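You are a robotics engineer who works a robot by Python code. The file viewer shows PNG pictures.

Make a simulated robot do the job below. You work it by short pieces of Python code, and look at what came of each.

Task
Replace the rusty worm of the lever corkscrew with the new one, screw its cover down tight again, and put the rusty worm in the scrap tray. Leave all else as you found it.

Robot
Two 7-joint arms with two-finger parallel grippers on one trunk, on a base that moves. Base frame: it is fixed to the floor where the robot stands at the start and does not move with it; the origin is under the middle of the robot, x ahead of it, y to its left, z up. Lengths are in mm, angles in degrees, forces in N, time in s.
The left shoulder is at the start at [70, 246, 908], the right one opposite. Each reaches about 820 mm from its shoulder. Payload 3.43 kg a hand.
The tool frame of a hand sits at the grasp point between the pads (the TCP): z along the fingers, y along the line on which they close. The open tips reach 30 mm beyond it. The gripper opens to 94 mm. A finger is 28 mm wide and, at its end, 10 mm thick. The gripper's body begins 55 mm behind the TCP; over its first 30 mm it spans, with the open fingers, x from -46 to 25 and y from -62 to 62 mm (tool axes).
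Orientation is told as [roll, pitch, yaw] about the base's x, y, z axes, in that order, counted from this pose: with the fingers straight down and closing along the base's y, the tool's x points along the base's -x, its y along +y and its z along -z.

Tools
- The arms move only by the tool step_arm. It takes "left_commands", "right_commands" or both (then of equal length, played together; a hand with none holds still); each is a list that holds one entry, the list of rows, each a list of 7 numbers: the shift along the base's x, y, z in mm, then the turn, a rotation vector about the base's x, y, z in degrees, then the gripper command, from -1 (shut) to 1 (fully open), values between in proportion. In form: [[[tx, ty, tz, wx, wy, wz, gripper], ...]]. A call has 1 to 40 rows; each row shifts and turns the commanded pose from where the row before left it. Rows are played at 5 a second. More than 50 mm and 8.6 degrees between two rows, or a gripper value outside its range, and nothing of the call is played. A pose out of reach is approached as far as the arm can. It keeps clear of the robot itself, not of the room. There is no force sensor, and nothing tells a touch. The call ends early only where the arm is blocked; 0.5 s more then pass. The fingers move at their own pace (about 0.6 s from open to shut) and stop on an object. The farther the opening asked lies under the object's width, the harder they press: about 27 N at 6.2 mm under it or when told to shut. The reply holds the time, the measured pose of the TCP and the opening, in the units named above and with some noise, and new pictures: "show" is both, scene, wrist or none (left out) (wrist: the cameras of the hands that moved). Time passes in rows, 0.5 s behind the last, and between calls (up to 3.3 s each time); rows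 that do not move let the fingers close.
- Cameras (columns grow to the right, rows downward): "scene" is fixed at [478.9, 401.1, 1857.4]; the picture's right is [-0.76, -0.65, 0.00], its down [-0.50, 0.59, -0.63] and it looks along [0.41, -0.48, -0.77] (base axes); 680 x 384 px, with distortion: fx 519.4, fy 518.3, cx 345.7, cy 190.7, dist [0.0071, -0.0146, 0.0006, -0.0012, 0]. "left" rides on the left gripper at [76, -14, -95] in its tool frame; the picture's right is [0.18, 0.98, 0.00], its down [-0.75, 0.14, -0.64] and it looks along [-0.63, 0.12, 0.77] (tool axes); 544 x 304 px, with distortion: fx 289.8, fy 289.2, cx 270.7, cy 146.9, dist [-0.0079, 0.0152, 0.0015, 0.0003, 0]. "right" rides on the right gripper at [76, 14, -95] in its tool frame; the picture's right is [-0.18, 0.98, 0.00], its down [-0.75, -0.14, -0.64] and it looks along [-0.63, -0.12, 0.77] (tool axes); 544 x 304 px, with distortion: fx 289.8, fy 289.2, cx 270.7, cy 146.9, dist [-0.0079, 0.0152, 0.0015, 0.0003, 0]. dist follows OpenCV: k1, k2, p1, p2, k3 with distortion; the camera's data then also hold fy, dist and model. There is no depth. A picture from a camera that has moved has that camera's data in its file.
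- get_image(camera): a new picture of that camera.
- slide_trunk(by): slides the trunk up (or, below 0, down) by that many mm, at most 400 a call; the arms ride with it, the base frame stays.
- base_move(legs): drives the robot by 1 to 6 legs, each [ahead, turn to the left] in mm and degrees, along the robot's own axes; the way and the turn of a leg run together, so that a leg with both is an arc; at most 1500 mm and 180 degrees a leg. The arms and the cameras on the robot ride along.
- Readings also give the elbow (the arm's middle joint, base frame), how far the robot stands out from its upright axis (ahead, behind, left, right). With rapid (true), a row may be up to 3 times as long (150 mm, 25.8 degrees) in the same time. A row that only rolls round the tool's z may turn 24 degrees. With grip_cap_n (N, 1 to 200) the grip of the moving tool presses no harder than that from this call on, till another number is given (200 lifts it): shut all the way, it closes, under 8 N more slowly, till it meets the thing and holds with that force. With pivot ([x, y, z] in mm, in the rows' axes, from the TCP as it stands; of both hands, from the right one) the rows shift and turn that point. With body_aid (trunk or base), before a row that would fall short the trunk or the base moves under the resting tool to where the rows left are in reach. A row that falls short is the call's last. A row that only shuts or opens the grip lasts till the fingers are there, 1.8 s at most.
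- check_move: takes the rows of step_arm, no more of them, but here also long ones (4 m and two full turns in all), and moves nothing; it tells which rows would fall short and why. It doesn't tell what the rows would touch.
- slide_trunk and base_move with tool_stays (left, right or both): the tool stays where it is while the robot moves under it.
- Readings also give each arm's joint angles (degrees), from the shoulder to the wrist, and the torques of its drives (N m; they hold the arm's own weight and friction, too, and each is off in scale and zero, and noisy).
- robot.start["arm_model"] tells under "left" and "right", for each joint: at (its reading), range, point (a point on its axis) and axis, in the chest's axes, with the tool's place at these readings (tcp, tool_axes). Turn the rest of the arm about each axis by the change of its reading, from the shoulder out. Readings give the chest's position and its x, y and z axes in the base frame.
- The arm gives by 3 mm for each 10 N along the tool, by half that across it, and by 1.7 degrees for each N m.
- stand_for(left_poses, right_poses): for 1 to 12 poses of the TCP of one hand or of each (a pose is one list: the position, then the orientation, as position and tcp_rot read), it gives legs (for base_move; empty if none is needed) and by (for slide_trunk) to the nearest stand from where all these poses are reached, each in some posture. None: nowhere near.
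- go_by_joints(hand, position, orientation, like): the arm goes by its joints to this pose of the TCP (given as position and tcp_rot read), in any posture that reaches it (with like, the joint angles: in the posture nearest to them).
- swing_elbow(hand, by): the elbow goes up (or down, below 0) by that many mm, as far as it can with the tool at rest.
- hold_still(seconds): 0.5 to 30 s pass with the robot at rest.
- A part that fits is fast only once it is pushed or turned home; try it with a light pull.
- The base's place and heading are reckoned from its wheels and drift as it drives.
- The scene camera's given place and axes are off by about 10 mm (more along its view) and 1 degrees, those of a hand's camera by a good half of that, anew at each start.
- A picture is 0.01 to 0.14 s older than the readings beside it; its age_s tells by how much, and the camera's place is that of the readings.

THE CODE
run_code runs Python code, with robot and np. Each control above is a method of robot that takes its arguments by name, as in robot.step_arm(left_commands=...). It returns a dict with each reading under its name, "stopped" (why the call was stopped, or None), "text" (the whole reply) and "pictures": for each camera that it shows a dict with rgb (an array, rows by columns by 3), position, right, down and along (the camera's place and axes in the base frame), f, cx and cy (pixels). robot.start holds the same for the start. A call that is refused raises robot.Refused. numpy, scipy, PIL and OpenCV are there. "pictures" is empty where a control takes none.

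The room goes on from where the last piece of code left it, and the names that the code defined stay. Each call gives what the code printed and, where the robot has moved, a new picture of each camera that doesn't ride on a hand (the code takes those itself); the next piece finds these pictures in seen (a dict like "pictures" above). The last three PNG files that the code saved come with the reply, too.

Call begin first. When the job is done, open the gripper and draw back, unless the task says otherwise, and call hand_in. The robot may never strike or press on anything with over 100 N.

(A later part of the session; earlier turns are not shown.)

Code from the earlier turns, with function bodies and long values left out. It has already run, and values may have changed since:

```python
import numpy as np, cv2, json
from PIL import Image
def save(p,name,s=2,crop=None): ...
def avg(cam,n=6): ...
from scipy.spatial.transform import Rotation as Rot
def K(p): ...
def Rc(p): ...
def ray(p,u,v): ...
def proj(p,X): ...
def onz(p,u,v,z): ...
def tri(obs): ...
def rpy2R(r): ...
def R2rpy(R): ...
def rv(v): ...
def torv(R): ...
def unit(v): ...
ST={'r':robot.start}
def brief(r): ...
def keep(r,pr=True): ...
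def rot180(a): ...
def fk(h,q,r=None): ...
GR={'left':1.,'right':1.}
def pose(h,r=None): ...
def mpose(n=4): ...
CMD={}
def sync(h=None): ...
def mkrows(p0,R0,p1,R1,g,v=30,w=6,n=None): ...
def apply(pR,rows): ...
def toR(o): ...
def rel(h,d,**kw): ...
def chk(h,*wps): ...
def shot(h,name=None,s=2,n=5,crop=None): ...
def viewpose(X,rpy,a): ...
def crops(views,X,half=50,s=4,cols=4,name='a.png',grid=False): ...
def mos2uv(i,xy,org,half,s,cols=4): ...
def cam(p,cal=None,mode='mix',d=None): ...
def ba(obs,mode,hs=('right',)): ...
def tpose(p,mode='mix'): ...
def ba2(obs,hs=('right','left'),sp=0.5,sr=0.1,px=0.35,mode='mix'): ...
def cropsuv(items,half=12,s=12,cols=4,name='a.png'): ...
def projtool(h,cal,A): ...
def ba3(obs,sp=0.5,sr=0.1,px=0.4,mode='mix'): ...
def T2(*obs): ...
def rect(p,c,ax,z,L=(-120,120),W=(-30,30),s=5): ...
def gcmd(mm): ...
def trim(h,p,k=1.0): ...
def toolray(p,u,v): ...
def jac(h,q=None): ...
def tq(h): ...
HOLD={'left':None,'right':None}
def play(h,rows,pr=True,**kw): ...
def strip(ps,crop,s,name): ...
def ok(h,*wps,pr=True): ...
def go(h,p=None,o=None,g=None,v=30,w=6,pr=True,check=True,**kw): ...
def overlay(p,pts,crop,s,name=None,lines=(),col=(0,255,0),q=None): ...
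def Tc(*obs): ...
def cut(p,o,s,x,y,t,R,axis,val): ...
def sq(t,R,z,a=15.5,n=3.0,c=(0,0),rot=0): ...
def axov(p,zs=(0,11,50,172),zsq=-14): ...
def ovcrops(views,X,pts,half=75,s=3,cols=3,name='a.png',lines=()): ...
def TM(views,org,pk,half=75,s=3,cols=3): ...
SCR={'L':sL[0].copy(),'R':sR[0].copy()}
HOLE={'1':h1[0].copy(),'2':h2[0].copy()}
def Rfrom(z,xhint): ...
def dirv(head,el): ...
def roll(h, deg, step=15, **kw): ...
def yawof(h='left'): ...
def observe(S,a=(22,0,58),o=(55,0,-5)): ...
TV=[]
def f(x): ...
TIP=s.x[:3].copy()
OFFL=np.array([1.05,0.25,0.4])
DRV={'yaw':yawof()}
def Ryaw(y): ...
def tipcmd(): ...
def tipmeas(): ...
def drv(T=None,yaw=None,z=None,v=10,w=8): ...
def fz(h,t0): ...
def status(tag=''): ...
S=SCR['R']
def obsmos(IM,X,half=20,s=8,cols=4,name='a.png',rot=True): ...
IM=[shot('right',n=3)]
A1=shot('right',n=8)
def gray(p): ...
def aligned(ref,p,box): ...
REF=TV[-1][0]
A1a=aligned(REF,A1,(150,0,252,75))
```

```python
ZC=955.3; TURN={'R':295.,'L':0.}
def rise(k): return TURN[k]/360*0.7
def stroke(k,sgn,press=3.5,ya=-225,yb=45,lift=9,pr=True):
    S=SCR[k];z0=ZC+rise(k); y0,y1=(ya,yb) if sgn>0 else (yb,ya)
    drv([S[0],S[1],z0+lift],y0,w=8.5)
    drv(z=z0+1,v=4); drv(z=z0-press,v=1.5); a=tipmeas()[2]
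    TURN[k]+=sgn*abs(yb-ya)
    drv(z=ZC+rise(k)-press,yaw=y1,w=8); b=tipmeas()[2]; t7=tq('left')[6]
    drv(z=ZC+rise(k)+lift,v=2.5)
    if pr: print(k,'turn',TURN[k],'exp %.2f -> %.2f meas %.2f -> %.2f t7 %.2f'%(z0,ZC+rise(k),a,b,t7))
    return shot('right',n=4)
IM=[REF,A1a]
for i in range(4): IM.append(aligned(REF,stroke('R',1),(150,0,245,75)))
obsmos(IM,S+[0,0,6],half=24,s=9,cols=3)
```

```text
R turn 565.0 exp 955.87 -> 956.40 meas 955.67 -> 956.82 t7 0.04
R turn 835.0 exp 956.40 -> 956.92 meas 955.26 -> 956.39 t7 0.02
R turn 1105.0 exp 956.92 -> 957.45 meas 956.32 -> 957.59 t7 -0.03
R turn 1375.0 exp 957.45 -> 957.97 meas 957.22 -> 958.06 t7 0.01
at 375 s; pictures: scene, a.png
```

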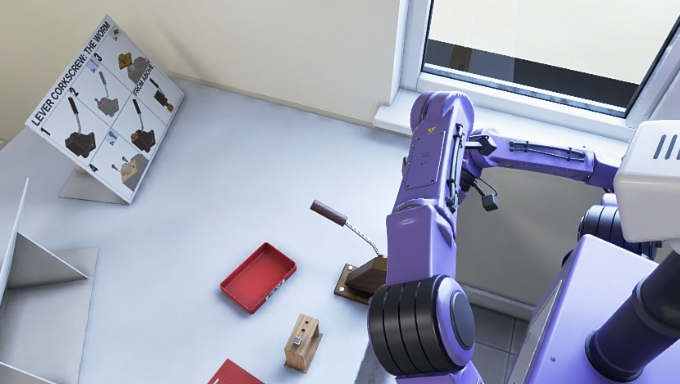

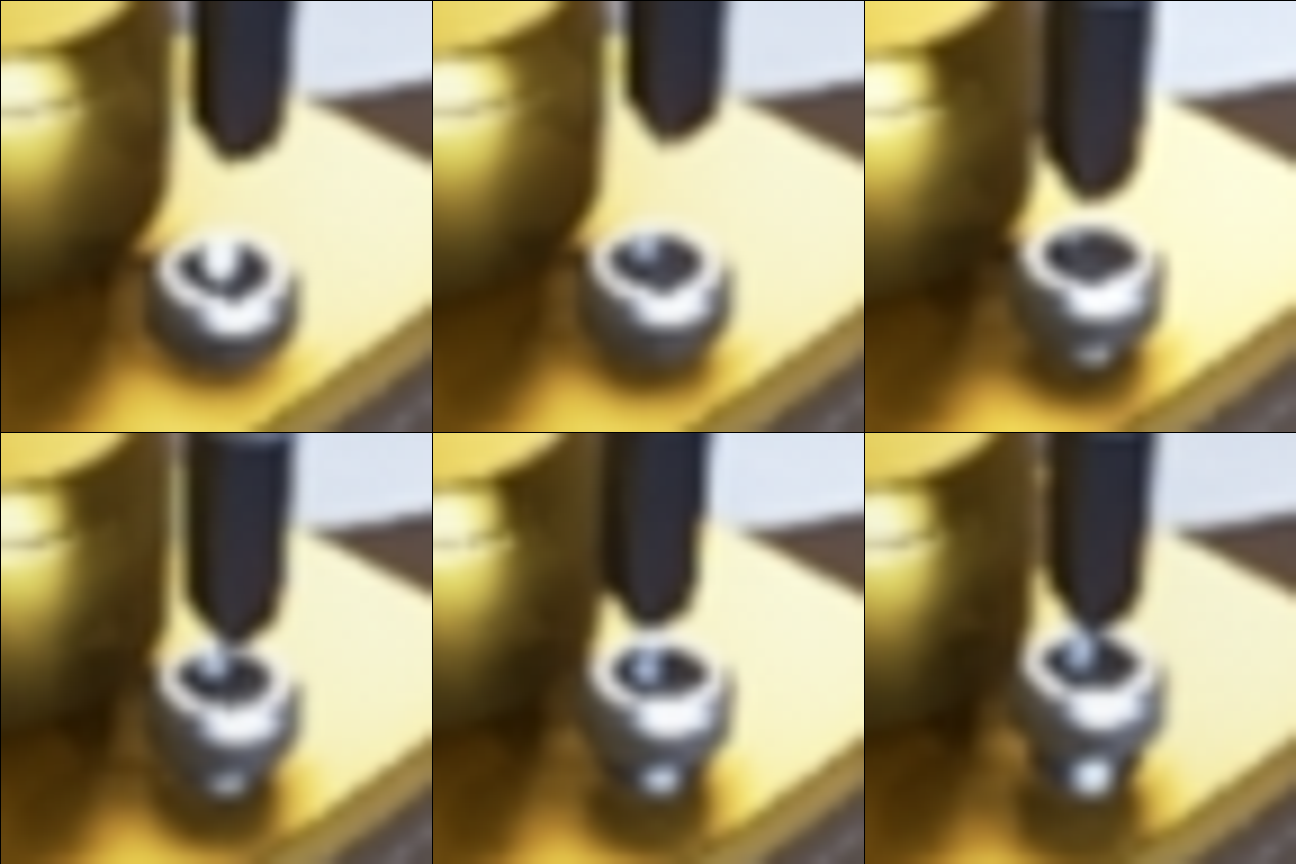

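```python
def patch(p,q,C,w=(-5,5),hh=(-4.5,3),s=5):
    # picture resampled on an upright plane through C that faces the camera
    n=np.array(q['position'])-C;n[2]=0;n=unit(n);e=np.cross([0,0,1],n)
    a,b=np.meshgrid(np.arange(w[0],w[1],1/s),np.arange(hh[1],hh[0],-1/s))
    X=C+a[...,None]*e+b[...,None]*np.array([0,0,1.]);uv=proj(q,X.reshape(-1,3)).reshape(a.shape+(2,)).astype(np.float32)
    return cv2.remap(p['rgb'],uv[...,0],uv[...,1],cv2.INTER_CUBIC)
def headrise(ref,p,S,r0=0,rmax=16):
    q=cam(ref);T=patch(ref,q,S+[0,0,r0],(-4.2,4.2),(-3.5,3.5),10)[...,2].astype(np.float32)
    I=patch(p,q,S,(-6.2,6.2),(-3.5-2,3.5+rmax),10)[...,2].astype(np.float32)
    m=cv2.matchTemplate(I,T,cv2.TM_CCOEFF_NORMED);_,v,_,loc=cv2.minMaxLoc(m)
    return round(rmax-loc[1]/10,2),round(loc[0]/10-2,2),round(v,2)
print([headrise(REF,p,S) for p in IM])
LOG={'R':list(IM)}
last=headrise(REF,IM[-1],S)[0];new=[]
for i in range(6):
    p=aligned(REF,stroke('R',1),(150,0,245,75));new.append(p);LOG['R'].append(p);h=headrise(REF,p,S);print('  rise',h,'expected',round(rise('R'),2))
    if not 0.2<h[0]-last<1.0: break
    last=h[0]
obsmos(new,S+[0,0,8],half=24,s=9,cols=3)
```

```text
[(0.0, 0.0, 1.0), (0.7, -0.1, 0.93), (1.2, -0.1, 0.86), (1.8, -0.1, 0.92), (2.3, -0.1, 0.92), (3.0, -0.1, 0.92)]
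!! STOP/ERR None [-2.18 -1.27  7.75] [ 0.07 -0.21 -0.5 ]
time_s: 383.4
left_position: [721.2, -116.0, 1138.4]
left_tcp_rot: [-0.2, 0.1, 134.5]
left_opening: 30.2
left_joint angles: [101.9, -13.8, 107.1, 72.6, -31.8, -136.3, -94.9]
left_joint torques: [6.33, 0.29, 2.0, -0.62, 0.07, 0.23, -0.07]
left_elbow: [631.7, 195.5, 1223.8]
right_position: [741.7, -164.7, 993.4]
right_tcp_rot: [54.9, -0.3, -4.9]
right_opening: 0.0
right_joint angles: [152.5, 115.1, 24.1, 133.4, -49.2, -73.7, 59.2]
right_joint torques: [5.21, -8.54, 6.6, 4.4, 0.53, 0.7, 0.05]
right_elbow: [461.6, -510.9, 1049.3]
left joints allow a turn about the tool's z of: [100.0, -170.0]
trunk travel left (down, up): [-739.0, 101.0]
robot x, y, heading: [326.8, -12.7, 9.9]
stands out: [451.0, 272.0, 313.0, 591.0]
chest position: [327.3, -11.4, 1162.2]
chest axes: [[0.985, 0.1727, 0.0014], [-0.1727, 0.985, -0.0005], [-0.0015, 0.0003, 1.0]]
Traceback (most recent call last):
  File "code59", line 7, in stroke
    drv(z=z0+1,v=4); drv(z=z0-press,v=1.5); a=tipmeas()[2]
                     ~~~^^^^^^^^^^^^^^^^^^
  File "code56", line 16, in drv
    return play('left',rows,pr=False)
  File "code33", line 5, in play
    r=_play(h,rows,pr=pr,**kw)
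  File "code8", line 24, in play
    print('!! STOP/ERR',r['stopped'],e,er); print(r['text']); sync(h); raise RuntimeError('move fell short')
                                                                       ^^^^^^^^^^^^^^^^^^^^^^^^^^^^^^^^^^^^^
RuntimeError: move fell short
at 383 s; pictures: scene
```

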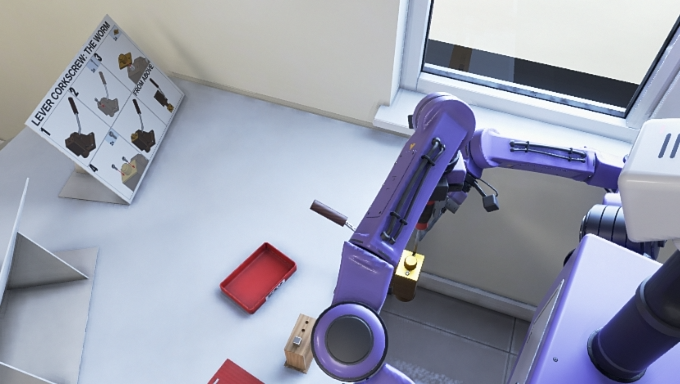

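```python
z0=ZC+rise('R');Rr=Ryaw(-225);CMD['left']=(np.array([S[0],S[1],z0-3.5])-Rr@TIP-OFFL,Rr);DRV['yaw']=-225
B1=aligned(REF,shot('right',n=4),(150,0,245,75));status()
_sync=sync
def _play(h,rows,pr=True,tol=9,**kw):
    for i in range(0,len(rows),40):
        ch=rows[i:i+40]
        r=robot.step_arm(**{h+'_commands':[ch]},show='none',**kw); ST['r']=r
        CMD[h]=apply(CMD[h],ch); GR[h]=ch[-1][6]
        p,R=pose(h); e=p-CMD[h][0]; er=torv(R@CMD[h][1].T)
        short='out of reach' in r['text'] or 'fall short' in r['text'] or 'fell short' in r['text']
        if r['stopped'] or short or np.linalg.norm(e)>tol or np.linalg.norm(er)>4:
            print('!! STOP/ERR',r['stopped'],e,er); print(r['text'])
            if r['stopped'] or short: sync(h)
            raise RuntimeError('move fell short')
    if pr: print(h,'cmd',CMD[h][0],R2rpy(CMD[h][1]),'err',e,er,'op',r[h+'_opening'],'q',r[h+'_joint angles'],'elb',r[h+'_elbow'])
    return r
drv(z=z0+9,v=2.5);status()
B2=aligned(REF,shot('right',n=4),(150,0,245,75))
keep(robot.hold_still(seconds=1),False);status()
B3=aligned(REF,shot('right',n=4),(150,0,245,75))
obsmos([B1,B2,B3],S+[0,0,8],half=24,s=9,cols=3)
```

```text
yaw -225 (-0.5) cmdz 954.47 measz 961.87 rawz 961.8 dxy [-1.97  0.22] tq [ 6.33  0.29  2.   -0.62  0.07  0.23 -0.07] Fz 20.4 op 30.2
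 yaw -225 (-0.4) cmdz 966.97 measz 964.70 rawz 964.8 dxy [-1.69  0.06] tq [13.31  2.84  8.52 -1.83  0.04 -0.05 -0.02] Fz -1.6 op 30.2
 yaw -225 (-0.4) cmdz 966.97 measz 964.58 rawz 964.7 dxy [-1.87 -0.31] tq [12.71  3.52  8.31 -1.51 -0.03  0.01  0.  ] Fz -0.7 op 30.2
at 386 s; pictures: scene, a.png
```

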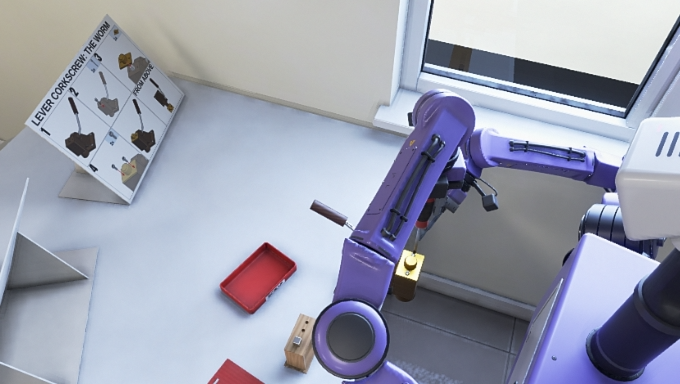

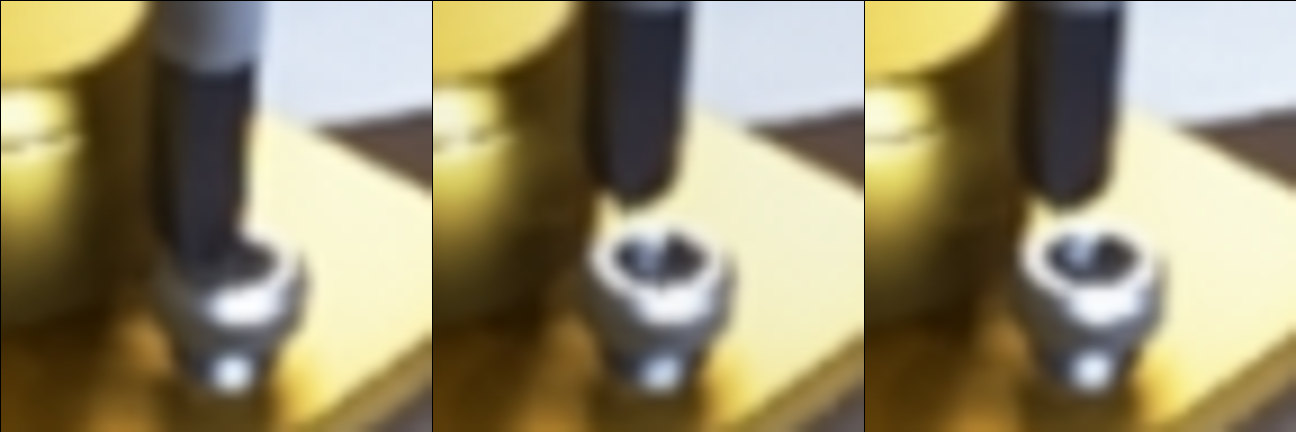

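```python
def tipmeas3():
    p=shot('left',n=1);t,R=tpose(p);return t+R@TIP
def recentre(T,k=0.7,pr=False):
    global OFFL
    e=tipmeas3()-tipcmd();OFFL=OFFL+k*e
    if pr: print('   e',e,'OFFL',OFFL)
    drv(T,v=4);return e
def seat(k,y0,press=3.0,lift=9,tol=1.6):
    S=SCR[k];z0=ZC+rise(k)
    for tr in range(3):
        drv([S[0],S[1],z0+lift],y0,w=8.5,v=4)
        recentre([S[0],S[1],z0+6.5],0.8);e=recentre([S[0],S[1],z0+4.5],0.5)
        drv(z=z0-1,v=1.5); a=tipmeas3()
        if a[2]<z0+tol: break
        print('   not seated',a-[S[0],S[1],z0])
    else: 
        drv(z=z0+lift,v=3);raise RuntimeError('no seat')
    drv(z=z0-press,v=1.5);return tipmeas3()-[S[0],S[1],z0]
def stroke(k,sgn,press=3.0,ya=-225,yb=45,lift=9,pr=True):
    S=SCR[k]; y0,y1=(ya,yb) if sgn>0 else (yb,ya)
    a=seat(k,y0,press,lift)
    TURN[k]+=sgn*abs(yb-ya)
    drv(z=ZC+rise(k)-press,yaw=y1,w=8); b=tipmeas3()-[S[0],S[1],ZC+rise(k)]; t7=tq('left')[6]
    drv(z=ZC+rise(k)+lift,v=2.5)
    recentre([S[0],S[1],ZC+rise(k)+lift],0.6)
    if pr: print(k,'turn',TURN[k],'start',a,'end',b,'t7 %.2f'%t7,'OFFL',OFFL)
    return shot('right',n=4)
last=3.0;new=[]
for i in range(6):
    p=aligned(REF,stroke('R',1),(150,0,245,75));new.append(p);LOG['R'].append(p);h=headrise(REF,p,S);print('  rise',h,'expected',round(rise('R'),2))
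    if not 0.2<h[0]-last<1.0: break
    last=h[0]
obsmos(new,S+[0,0,8],half=24,s=9,cols=3)
```

```text
R turn 1645.0 start [ 0.66  0.26 -0.67] end [ 0.17  0.38 -0.  ] t7 0.03 OFFL [-0.45  0.62 -2.75]
  rise (2.8, 0.0, 0.95) expected 3.2
at 398 s; pictures: scene, a.png
```

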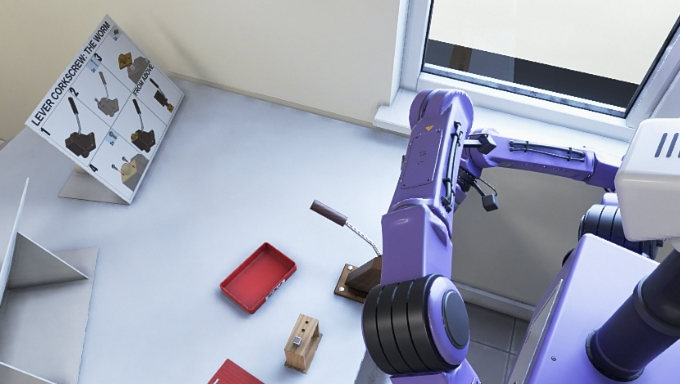

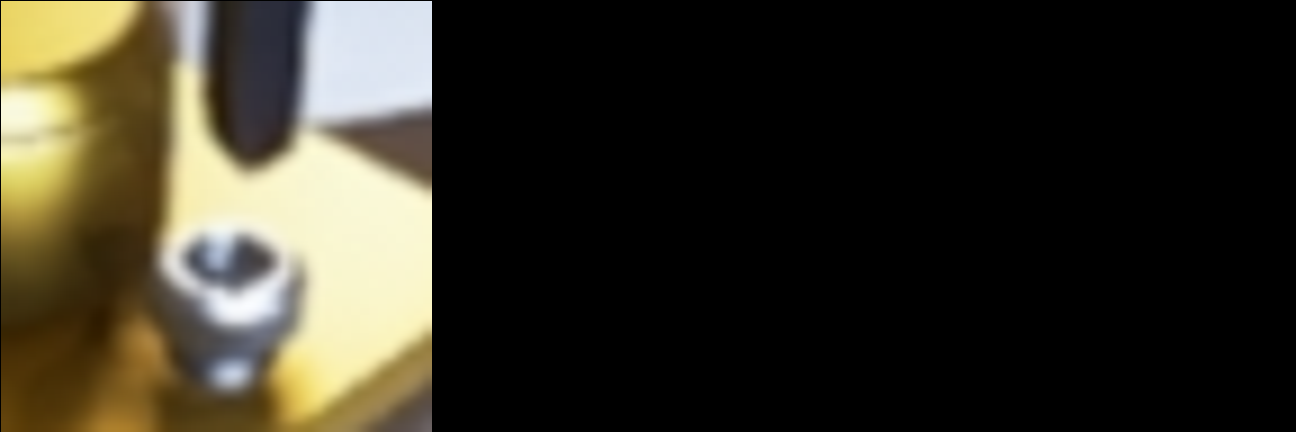

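```python
new=[LOG['R'][-2],LOG['R'][-1]]
for i in range(2):
    TURN['R']=1450
    p=aligned(REF,stroke('R',1),(150,0,245,75));new.append(p);LOG['R'].append(p);h=headrise(REF,p,S);print('  rise',h)
obsmos(new,S+[0,0,6],half=20,s=9,cols=4)
```

```text
R turn 1720 start [-0.7  -0.03 -0.46] end [-0.75  0.7  -0.92] t7 0.02 OFFL [-0.08  0.76 -2.45]
  rise (3.0, -0.1, 0.95)
R turn 1720 start [ 0.14  0.08 -0.69] end [-0.37  0.45 -1.23] t7 0.04 OFFL [-0.75 -0.71 -3.15]
  rise (3.1, 0.1, 0.95)
at 435 s; pictures: scene, a.png
```

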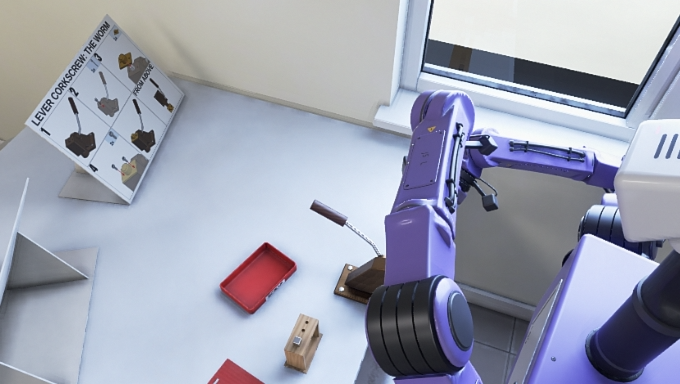

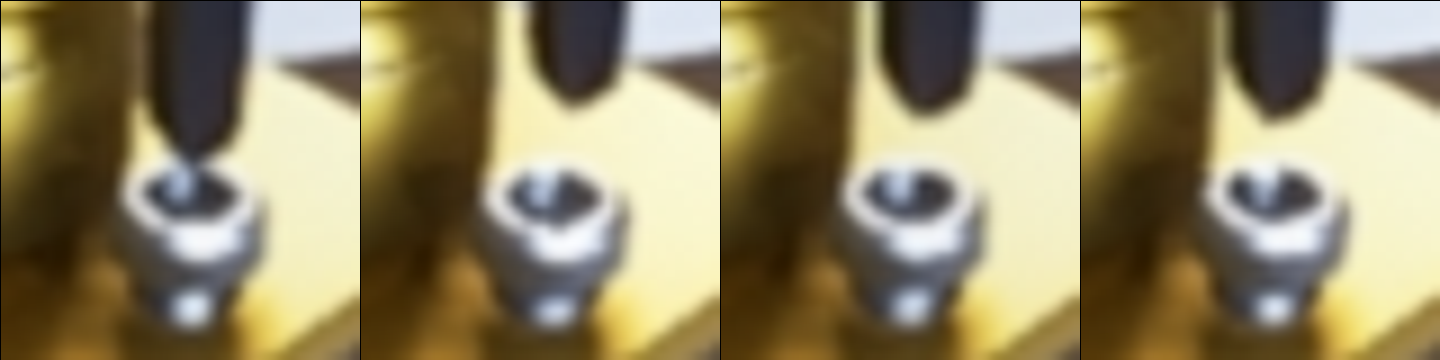

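```python
PITCH=0.8
def rise(k): return min(TURN[k]/360*PITCH,3.0)
REFS={'R':REF}
drv(z=985,v=6);S=SCR['L'];drv([S[0],S[1],985],v=10)
observe(S,a=(22,0,72),o=(55,0,-10))
drv(z=966,v=5);recentre([S[0],S[1],966],0.7,True)
keep(robot.hold_still(seconds=0.5),False)
REF=shot('right','b.png',n=8);REFS['L']=REF
obsmos([REF],S+[0,0,6],half=24,s=9,cols=1)
```

```text
right cmd [ 720.58 -137.19 1001.26] [ 55.   0. -10.] err [0.92 0.89 1.74] [-0.1   0.02  0.5 ] op 0.0 q [149.0, 115.3, 26.5, 141.8, -58.7, -66.8, 68.8] elb [453.5, -512.9, 1049.0]
   e [-0.17  0.24 -0.44] OFFL [-0.86 -0.54 -3.46]
at 441 s; pictures: scene, b.png, a.png
```

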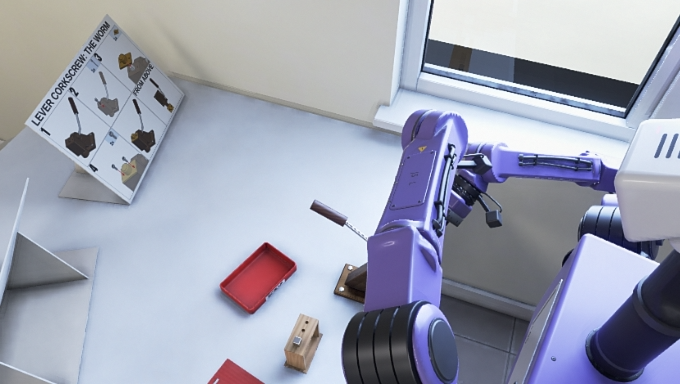

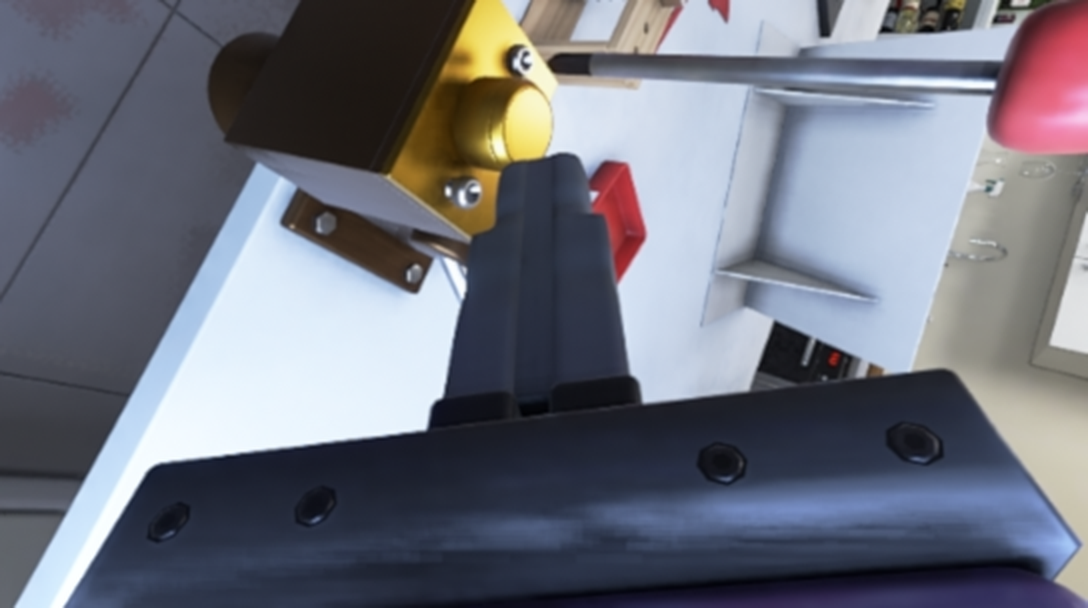

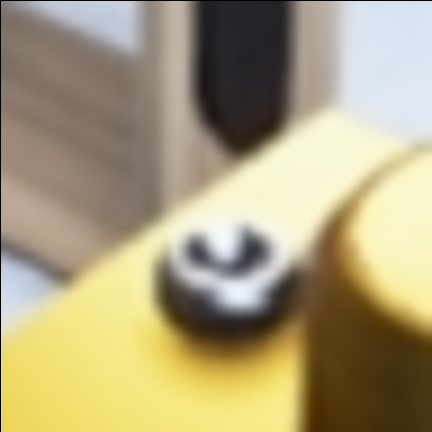

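```python
a=seat('L',-225,press=4);print(a)
rec=[]
for i in range(24):
    drv(yaw=DRV['yaw']+3);r=ST['r'];rec.append((DRV['yaw'],r['left_joint torques'][6],round((r['left_tcp_rot'][2]-DRV['yaw']+180)%360-180,1)))
print(rec)
drv(z=ZC+0.6-3,yaw=45);TURN['L']=270;drv(z=ZC+10,v=2.5)
BOX=(130,0,225,85)
p=aligned(REF,shot('right',n=4),BOX);LOG['L']=[REF,p];print(headrise(REF,p,S))
obsmos(LOG['L'],S+[0,0,6],half=24,s=9,cols=2)
```

```text
[-0.14  0.35  0.18]
[(-222, 0.01, -1.0), (-219, -0.06, -1.0), (-216, 0.03, -1.0), (-213, 0.02, -1.2), (-210, 0.02, -1.3), (-207, 0.0, -1.3), (-204, -0.01, -1.2), (-201, -0.01, -1.3), (-198, 0.02, -1.2), (-195, 0.04, -1.1), (-192, -0.01, -1.1), (-189, 0.01, -1.1), (-186, 0.02, -1.0), (-183, 0.07, -1.2), (-180, 0.01, -1.2), (-177, 0.05, -1.1), (-174, -0.02, -1.3), (-171, 0.03, -0.9), (-168, -0.07, -1.0), (-165, 0.0, -1.1), (-162, 0.04, -0.9), (-159, 0.06, -0.9), (-156, 0.02, -0.8), (-153, -0.02, -1.2)]
(0.3, 0.0, 0.96)
at 473 s; pictures: scene, a.png
```

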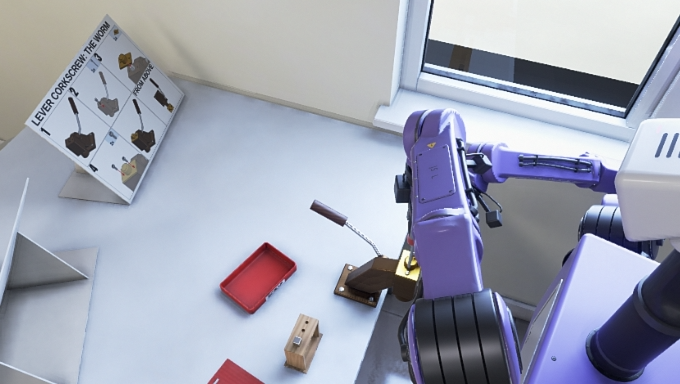

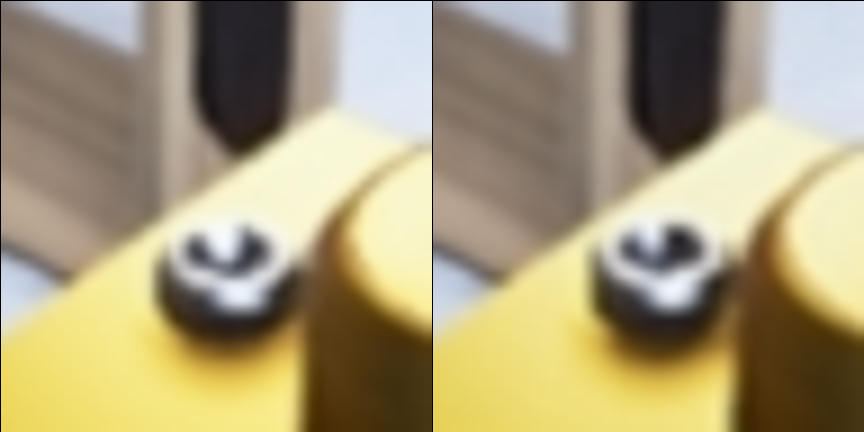

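```python
last=0.3;still=0
for i in range(9):
    TURN['L']=min(last,3.0)/PITCH*360
    p=aligned(REF,stroke('L',1,press=4),BOX);LOG['L'].append(p);h=headrise(REF,p,S);print('  rise',h)
    if h[2]<0.6 or h[0]-last>1.2: break
    still=still+1 if (h[0]>2.6 and h[0]-last<0.25) else 0
    last=h[0]
    if still>=2: break
obsmos(LOG['L'],S+[0,0,6],half=20,s=8,cols=4)
```

```text
L turn 405.0 start [-0.23  0.73  0.02] end [ 0.19  0.62 -0.51] t7 0.02 OFFL [-0.63 -0.74 -2.78]
  rise (0.9, 0.0, 0.97)
L turn 675.0 start [-0.55  0.09 -0.04] end [-0.22  0.98 -0.84] t7 0.06 OFFL [-1.14 -1.09 -3.42]
  rise (1.5, 0.0, 0.97)
L turn 945.0 start [ 0.46  0.29 -0.22] end [-0.2   0.89 -0.33] t7 0.02 OFFL [-0.92 -0.35 -4.23]
  rise (2.0, 0.0, 0.97)
L turn 1170.0 start [-0.34  0.64 -0.64] end [-0.17  0.78  0.09] t7 0.02 OFFL [-1.52 -0.38 -4.67]
  rise (2.6, 0.0, 0.96)
L turn 1440.0 start [-0.27  0.1  -0.95] end [-0.3   0.47  0.01] t7 0.03 OFFL [-1.59 -1.07 -5.41]
  rise (2.8, 0.3, 0.97)
L turn 1529.9999999999998 start [-0.06  0.41 -0.  ] end [ 0.52  0.86 -0.4 ] t7 0.01 OFFL [-1.85 -0.41 -5.01]
  rise (2.9, 0.3, 0.93)
at 586 s; pictures: scene, a.png
```

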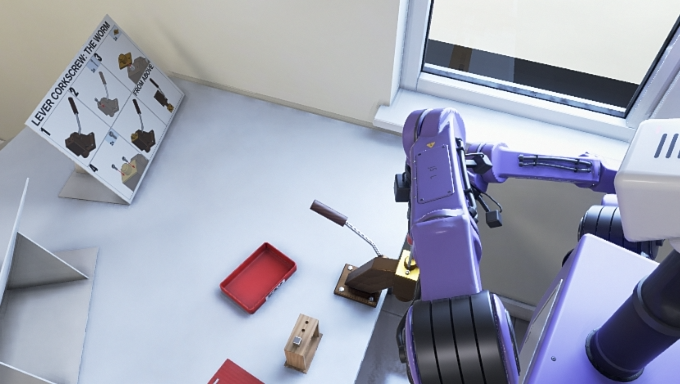

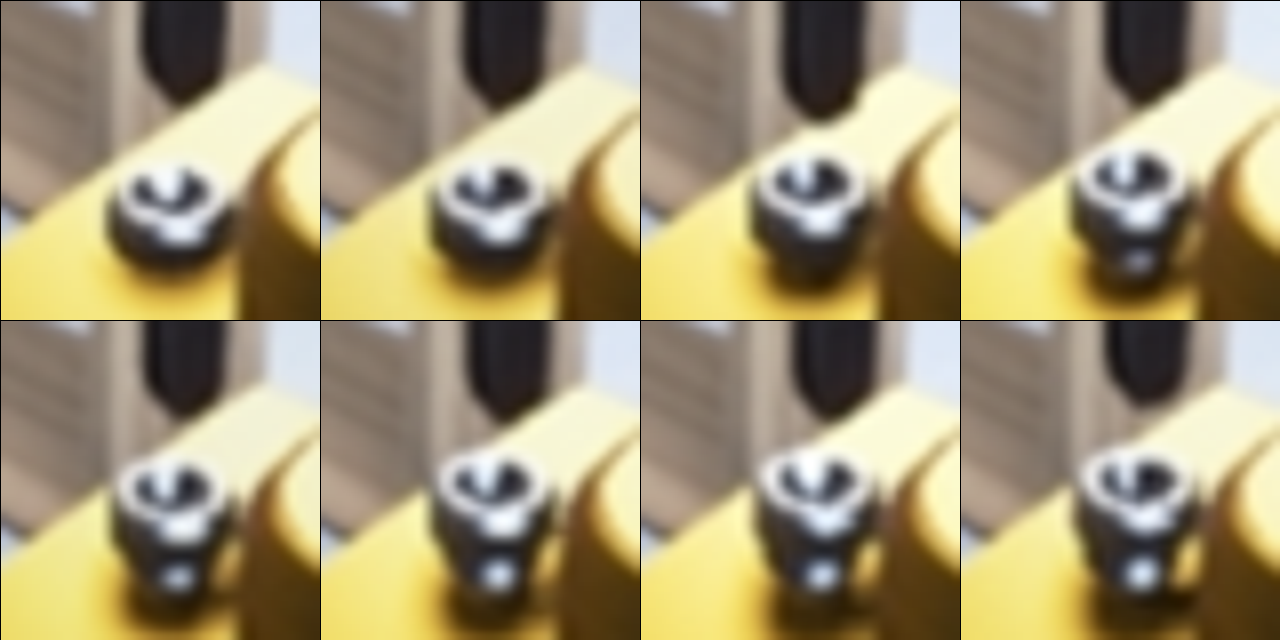

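```python
drv(z=1020,v=10)
def resync(h):
    p=shot(h,n=1);CMD[h]=(tpose(p)[0].copy(),tpose(p)[1].copy());return p
resync('left');OFFL=np.zeros(3)
go('left',[600,220,1240],[0,0,10],v=25,w=8)
resync('right')
rel('right',-CMD['right'][1][:,2]*40+np.array([0,0,30]),v=15)
YC=21.0;U=dirv(YC,0);V=dirv(YC+90,0);Z=np.array([0,0,1.])
def servo(h,p,o=None,n=2,v=6,w=6,pr=True,tol=0.35):
    p=np.array(p,float);R=CMD[h][1] if o is None else toR(o)
    go(h,p,R,v=v,w=w,pr=False)
    for i in range(n):
        s=shot(h,n=1);e=trim(h,s,0.7 if i==0 else 0.5)
        if np.linalg.norm(e)<tol: break
        go(h,p,R,v=v,pr=False)
    s=shot(h,n=5)
    if pr: print(h,'at',tpose(s)[0],'err',tpose(s)[0]-p,torv(tpose(s)[1]@R.T),'op',ST['r'][h+'_opening'])
    return s
S=SCR['R'];PG=S-7.5*V
go('right',[PG[0],PG[1],1050],[0,0,111],g=gcmd(18),v=20)
G1=servo('right',[PG[0],PG[1],1005],[0,0,111])
def circ(C,r,n=36): 
    th=np.linspace(0,2*np.pi,n+1);return np.array(C)+r*np.c_[np.cos(th),np.sin(th),0*th]
overlay(G1,[],(210,30,340,170),7,'a.png',lines=[circ([S[0],S[1],961],4.2)]);
```

```text
left cmd [ 600.  220. 1240.] [ 0.  0. 10.] err [-3.   0.2  0.3] [ 0.02 -0.1   0.2 ] op 30.2 q [155.2, 55.1, 72.7, 120.4, 7.7, -131.0, 113.9] elb [404.7, 474.9, 1329.8]
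right cmd [ 715.92 -169.37 1055.27] [54.91 -0.16 -9.56] err [-1.02  0.87 -0.57] [-0.12 -0.02 -0.04] op 0.0 q [146.6, 118.3, 42.3, 142.4, -45.3, -79.2, 74.2] elb [436.8, -510.8, 1049.2]
right cmd [ 727.34 -122.51 1050.  ] [ -0.  -0. 111.] err [-1.44  1.81 -0.1 ] [ 0.04  0.44 -0.3 ] op 17.8 q [143.3, 51.6, 50.3, 129.6, -35.1, -90.8, -10.7] elb [607.1, -430.6, 1308.9]
right at [ 727.54 -122.9  1003.65] err [ 0.2  -0.39 -1.35] [-0.19  0.07  0.21] op 17.8
at 601 s; pictures: scene, a.png
```

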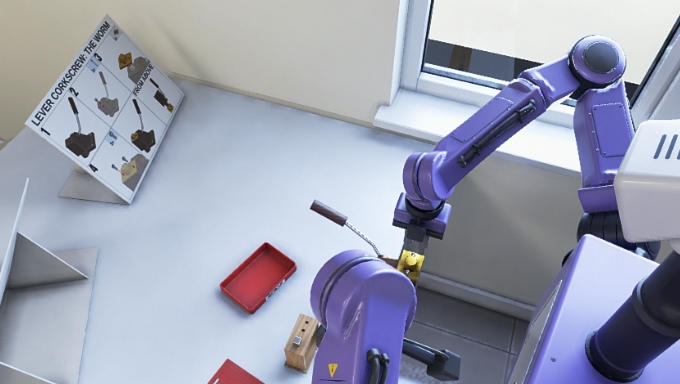

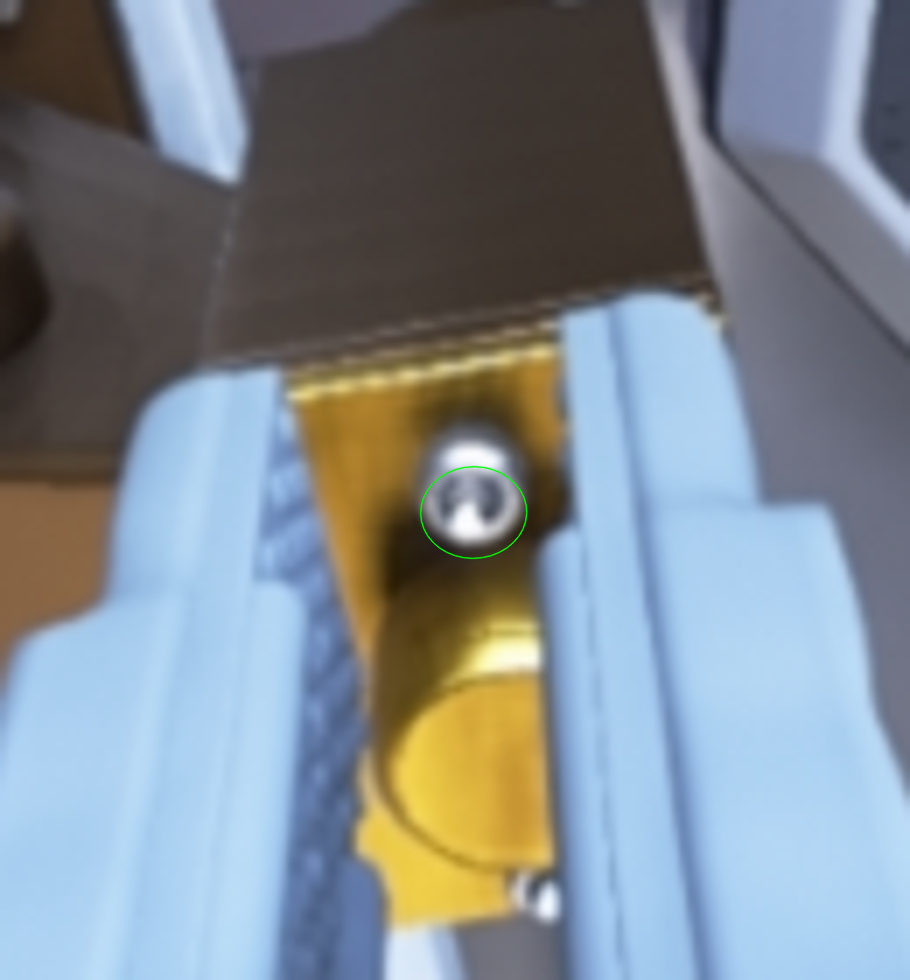

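```python
G2=servo('right',[PG[0],PG[1],990],[0,0,111],v=4,n=1)
t0=tq('right')
G3=servo('right',[PG[0],PG[1],984.6],[0,0,111],v=2,n=1);print(fz('right',t0))
def toolcirc(p,c,r):
    t,R=tpose(p);return t+circ(c,r)@R.T
Image.fromarray(np.hstack([overlay(p,[],(225,60,325,160),7,lines=[toolcirc(p,[-7.5,0,tpose(p)[0][2]-961],4.2)]) for p in [G2,G3]])).save('a.png')
```

```text
right at [ 727.07 -122.93  989.38] err [-0.27 -0.42 -0.62] [0.4  0.11 0.12] op 17.8
right at [ 727.21 -122.96  984.47] err [-0.13 -0.46 -0.13] [ 0.09 -0.22  0.17] op 17.8
0.5141564205235878
at 604 s; pictures: scene, a.png
```

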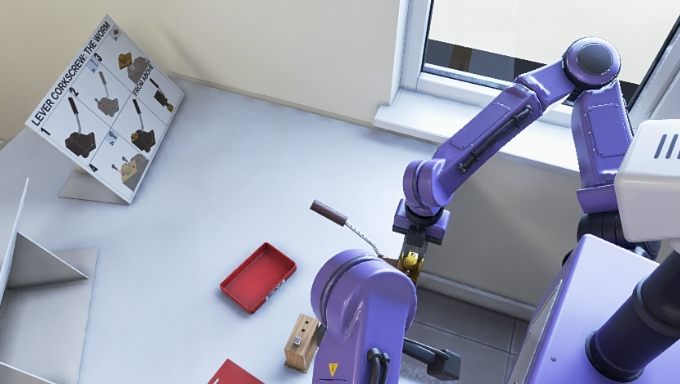

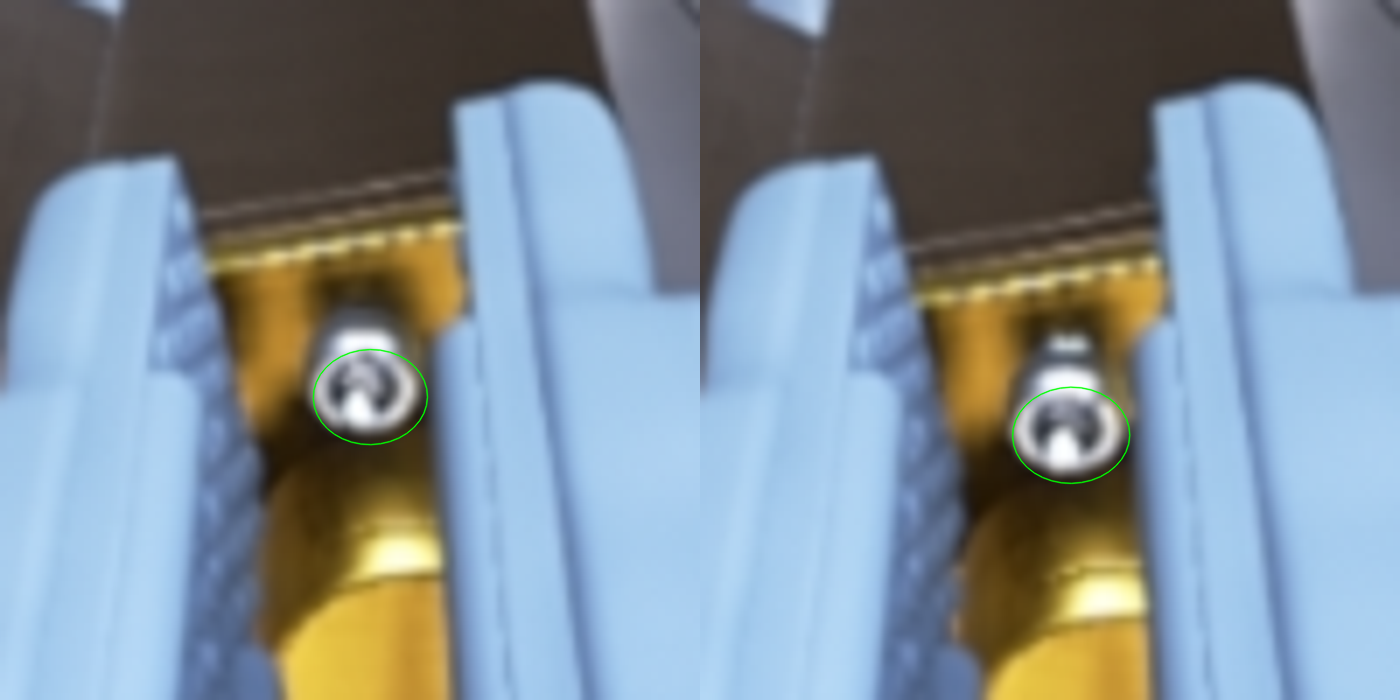

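```python
play('right',[[0,0,0,0,0,0,-1]]*3,grip_cap_n=12)
keep(robot.hold_still(seconds=0.5),False)
G4=shot('right');print(ST['r']['right_opening']);t0=tq('right')
assert 6<ST['r']['right_opening']<10
PK={'R':tpose(G4)}
ims=[G4]
for d in [3,4]:
    rel('right',[0,0,d],v=1.5);print(fz('right',t0));ims.append(shot('right'))
strip(ims,(240,60,310,160),6,'a.png')
```

```text
right cmd [ 727.34 -122.51  984.6 ] [ -0.  -0. 111.] err [-0.44 -0.19 -0.1 ] [ 0.01 -0.32 -0.3 ] op 8.0 q [135.4, 50.9, 47.0, 132.1, -49.3, -81.7, -10.0] elb [627.2, -425.7, 1288.0]
8.0
right cmd [ 727.34 -122.51  987.6 ] [ -0.  -0. 111.] err [ 0.16 -0.09  0.  ] [ 0.07 -0.19 -0.3 ] op 8.0 q [135.7, 50.9, 47.1, 131.9, -48.7, -82.0, -10.1] elb [629.0, -422.7, 1289.5]
-2.942892474726826
right cmd [ 727.34 -122.51  991.6 ] [ -0.  -0. 111.] err [-0.44  0.21  0.1 ] [ 0.07 -0.19 -0.3 ] op 8.0 q [136.4, 51.1, 47.2, 132.0, -47.8, -82.6, -10.1] elb [626.2, -425.3, 1289.1]
-2.767316160195477
at 607 s; pictures: scene, a.png
```

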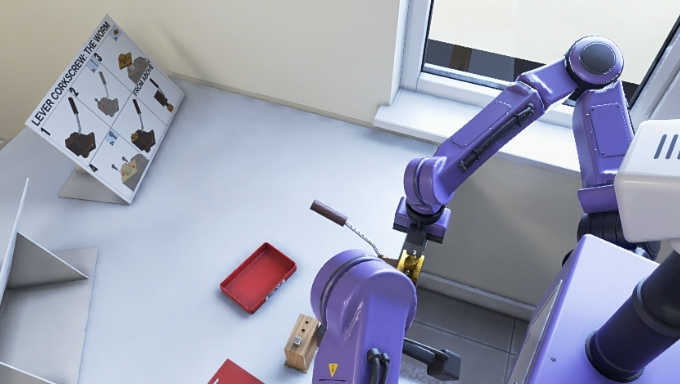

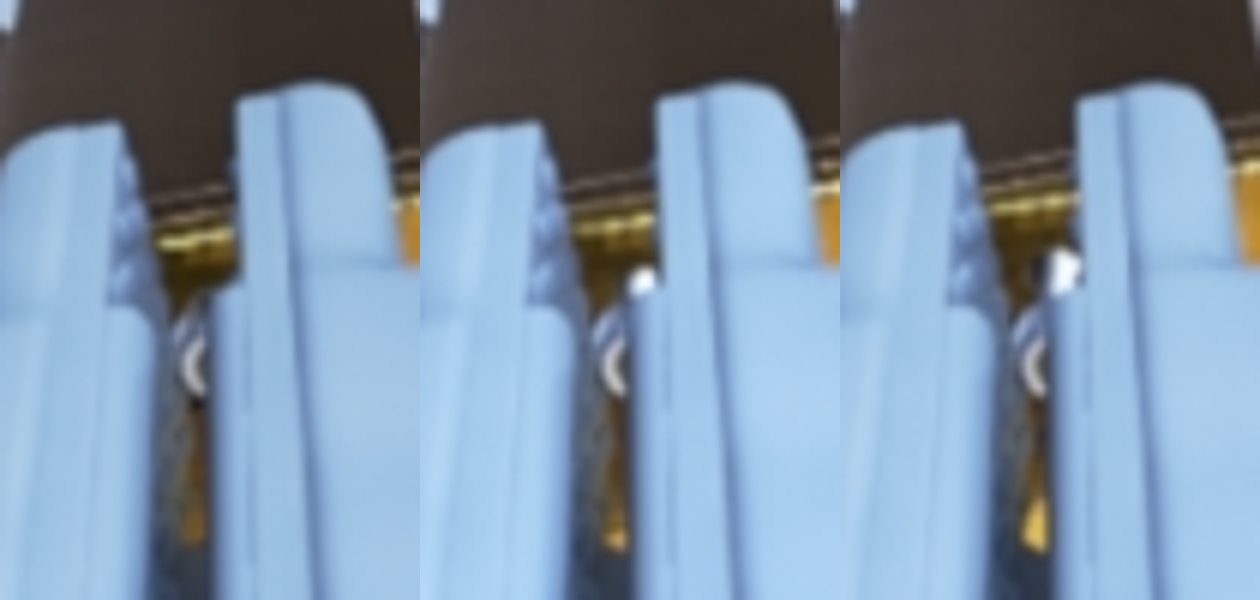

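```python
HOLD['right']=8.0
ims=[]
for d in [5,5,5,10]:
    rel('right',[0,0,d],v=2);ims.append(shot('right'))
strip(ims,(245,50,305,150),6,'a.png');EXT={'R':ims}
```

```text
right cmd [ 727.34 -122.51  996.6 ] [ -0.  -0. 111.] err [-0.34 -0.99  0.5 ] [-0.02 -0.22 -0.3 ] op 8.0 q [137.1, 51.1, 47.4, 131.8, -46.7, -83.2, -10.3] elb [625.2, -427.1, 1290.4]
right cmd [ 727.34 -122.51 1001.6 ] [ -0.  -0. 111.] err [-0.44 -0.59  0.5 ] [ 0.07 -0.19 -0.3 ] op 8.0 q [137.8, 51.1, 47.6, 131.6, -45.6, -83.8, -10.4] elb [621.8, -424.2, 1292.4]
right cmd [ 727.34 -122.51 1006.6 ] [ -0.  -0. 111.] err [-0.14  0.11  0.7 ] [-0.02 -0.22 -0.3 ] op 8.0 q [138.6, 51.1, 47.8, 131.6, -44.5, -84.4, -10.4] elb [621.2, -428.7, 1294.2]
right cmd [ 727.34 -122.51 1016.6 ] [ -0.  -0. 111.] err [-0.14  0.11  2.2 ] [ 0.07 -0.19 -0.3 ] op 8.0 q [140.1, 51.3, 48.1, 131.3, -42.3, -85.7, -10.7] elb [616.5, -427.4, 1295.4]
at 612 s; pictures: scene, a.png
```

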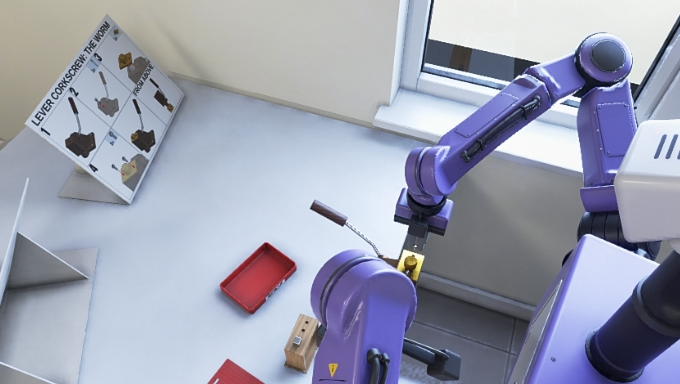

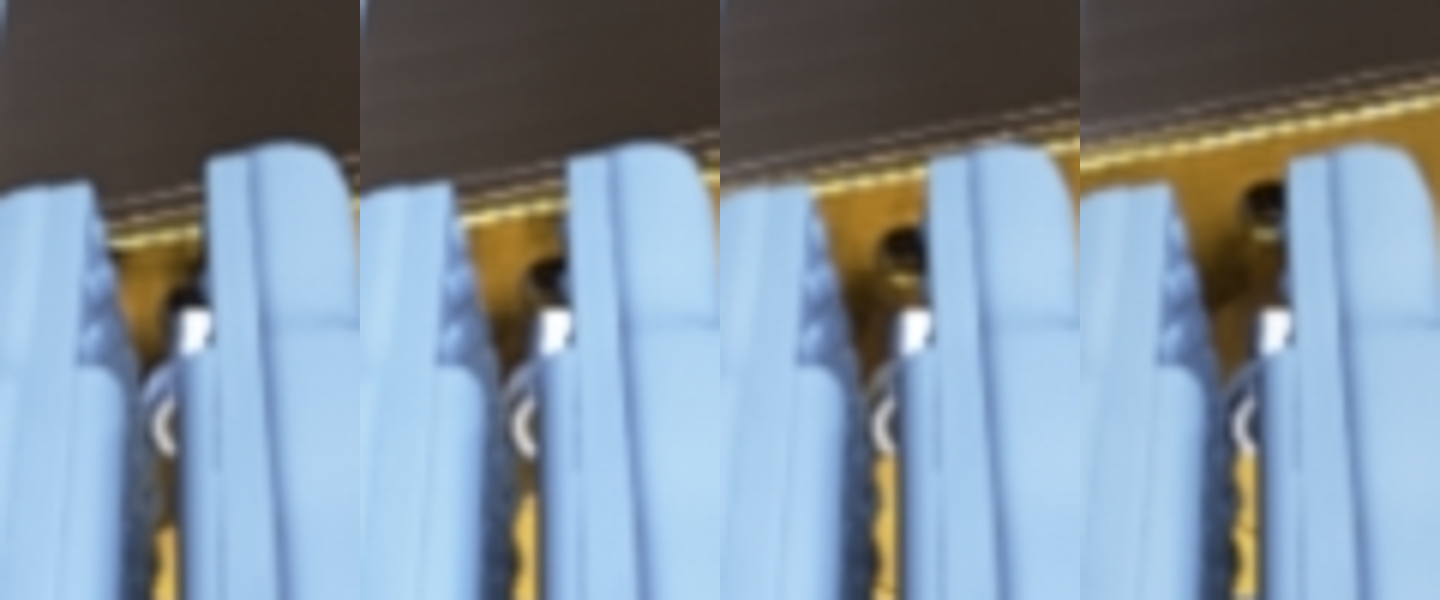

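```python
t,R=PK['R'];SO=R.T@(np.array([S[0],S[1],956.3])-t);print('screw under-head point in tool',SO)
o,d=toolray(ims[-1],245+(1275-1080)/6-.5,50+311/6-.5);print(o+d*((SO[0]+2.4)-o[0])/d[0])
# where the empty hole shows in these pictures
for p,xy in zip(ims[2:],[(905-720,257),(1268-1080,212)]): print(onz(cam(p),245+xy[0]/6-.5,50+xy[1]/6-.5,953.3))
rel('right',[0,0,30],v=6)
H=HOLE['2'];PH=H-R@np.array([SO[0],SO[1],0]);print(PH)
go('right',[PH[0],PH[1],1045],[0,0,111],v=15)
go('right',[PH[0],PH[1],950],[0,0,111],v=12)
K1=servo('right',[PH[0],PH[1],928],[0,0,111],v=5)
def holeov(p,H,r,SO,tipz,name=None,crop=(245,55,305,135),s=10):
    t,R=tpose(p);hz=(t[2]-H[2])
    a=overlay(p,[],crop,s,lines=[toolcirc(p,[SO[0],SO[1],hz],r)])
    b=overlay(p,[],crop,s)
    return a
Image.fromarray(holeov(K1,H,3.25,SO,0)).save('a.png')
```

```text
screw under-head point in tool [-7.35 -0.3  28.56]
[-4.95  0.4  38.91]
[ 724.79 -115.08  953.3 ]
[ 724.44 -114.21  953.3 ]
right cmd [ 727.34 -122.51 1046.6 ] [ -0.  -0. 111.] err [-0.74 -0.69  1.9 ] [ 0.11 -0.28 -0.3 ] op 8.0 q [143.4, 51.8, 50.1, 130.1, -36.2, -90.5, -10.4] elb [607.3, -433.5, 1306.6]
[809.17 116.29 879.26]
right cmd [ 809.17  116.29 1045.  ] [ -0.  -0. 111.] err [-0.67 -1.49  1.  ] [-0.22  0.02 -0.3 ] op 8.0 q [122.2, 3.4, 62.6, 79.0, -25.8, -90.0, -11.6] elb [688.4, -188.4, 1302.8]
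right cmd [809.17 116.29 950.  ] [ -0.  -0. 111.] err [1.43 0.31 0.6 ] [-0.19 -0.07 -0.3 ] op 8.0 q [113.9, 1.5, 57.8, 80.3, -36.3, -78.5, -13.5] elb [704.7, -178.1, 1262.7]
right at [809.03 116.97 927.35] err [-0.14  0.68 -0.65] [-0.16 -0.03  0.26] op 8.0
at 621 s; pictures: scene, a.png
```

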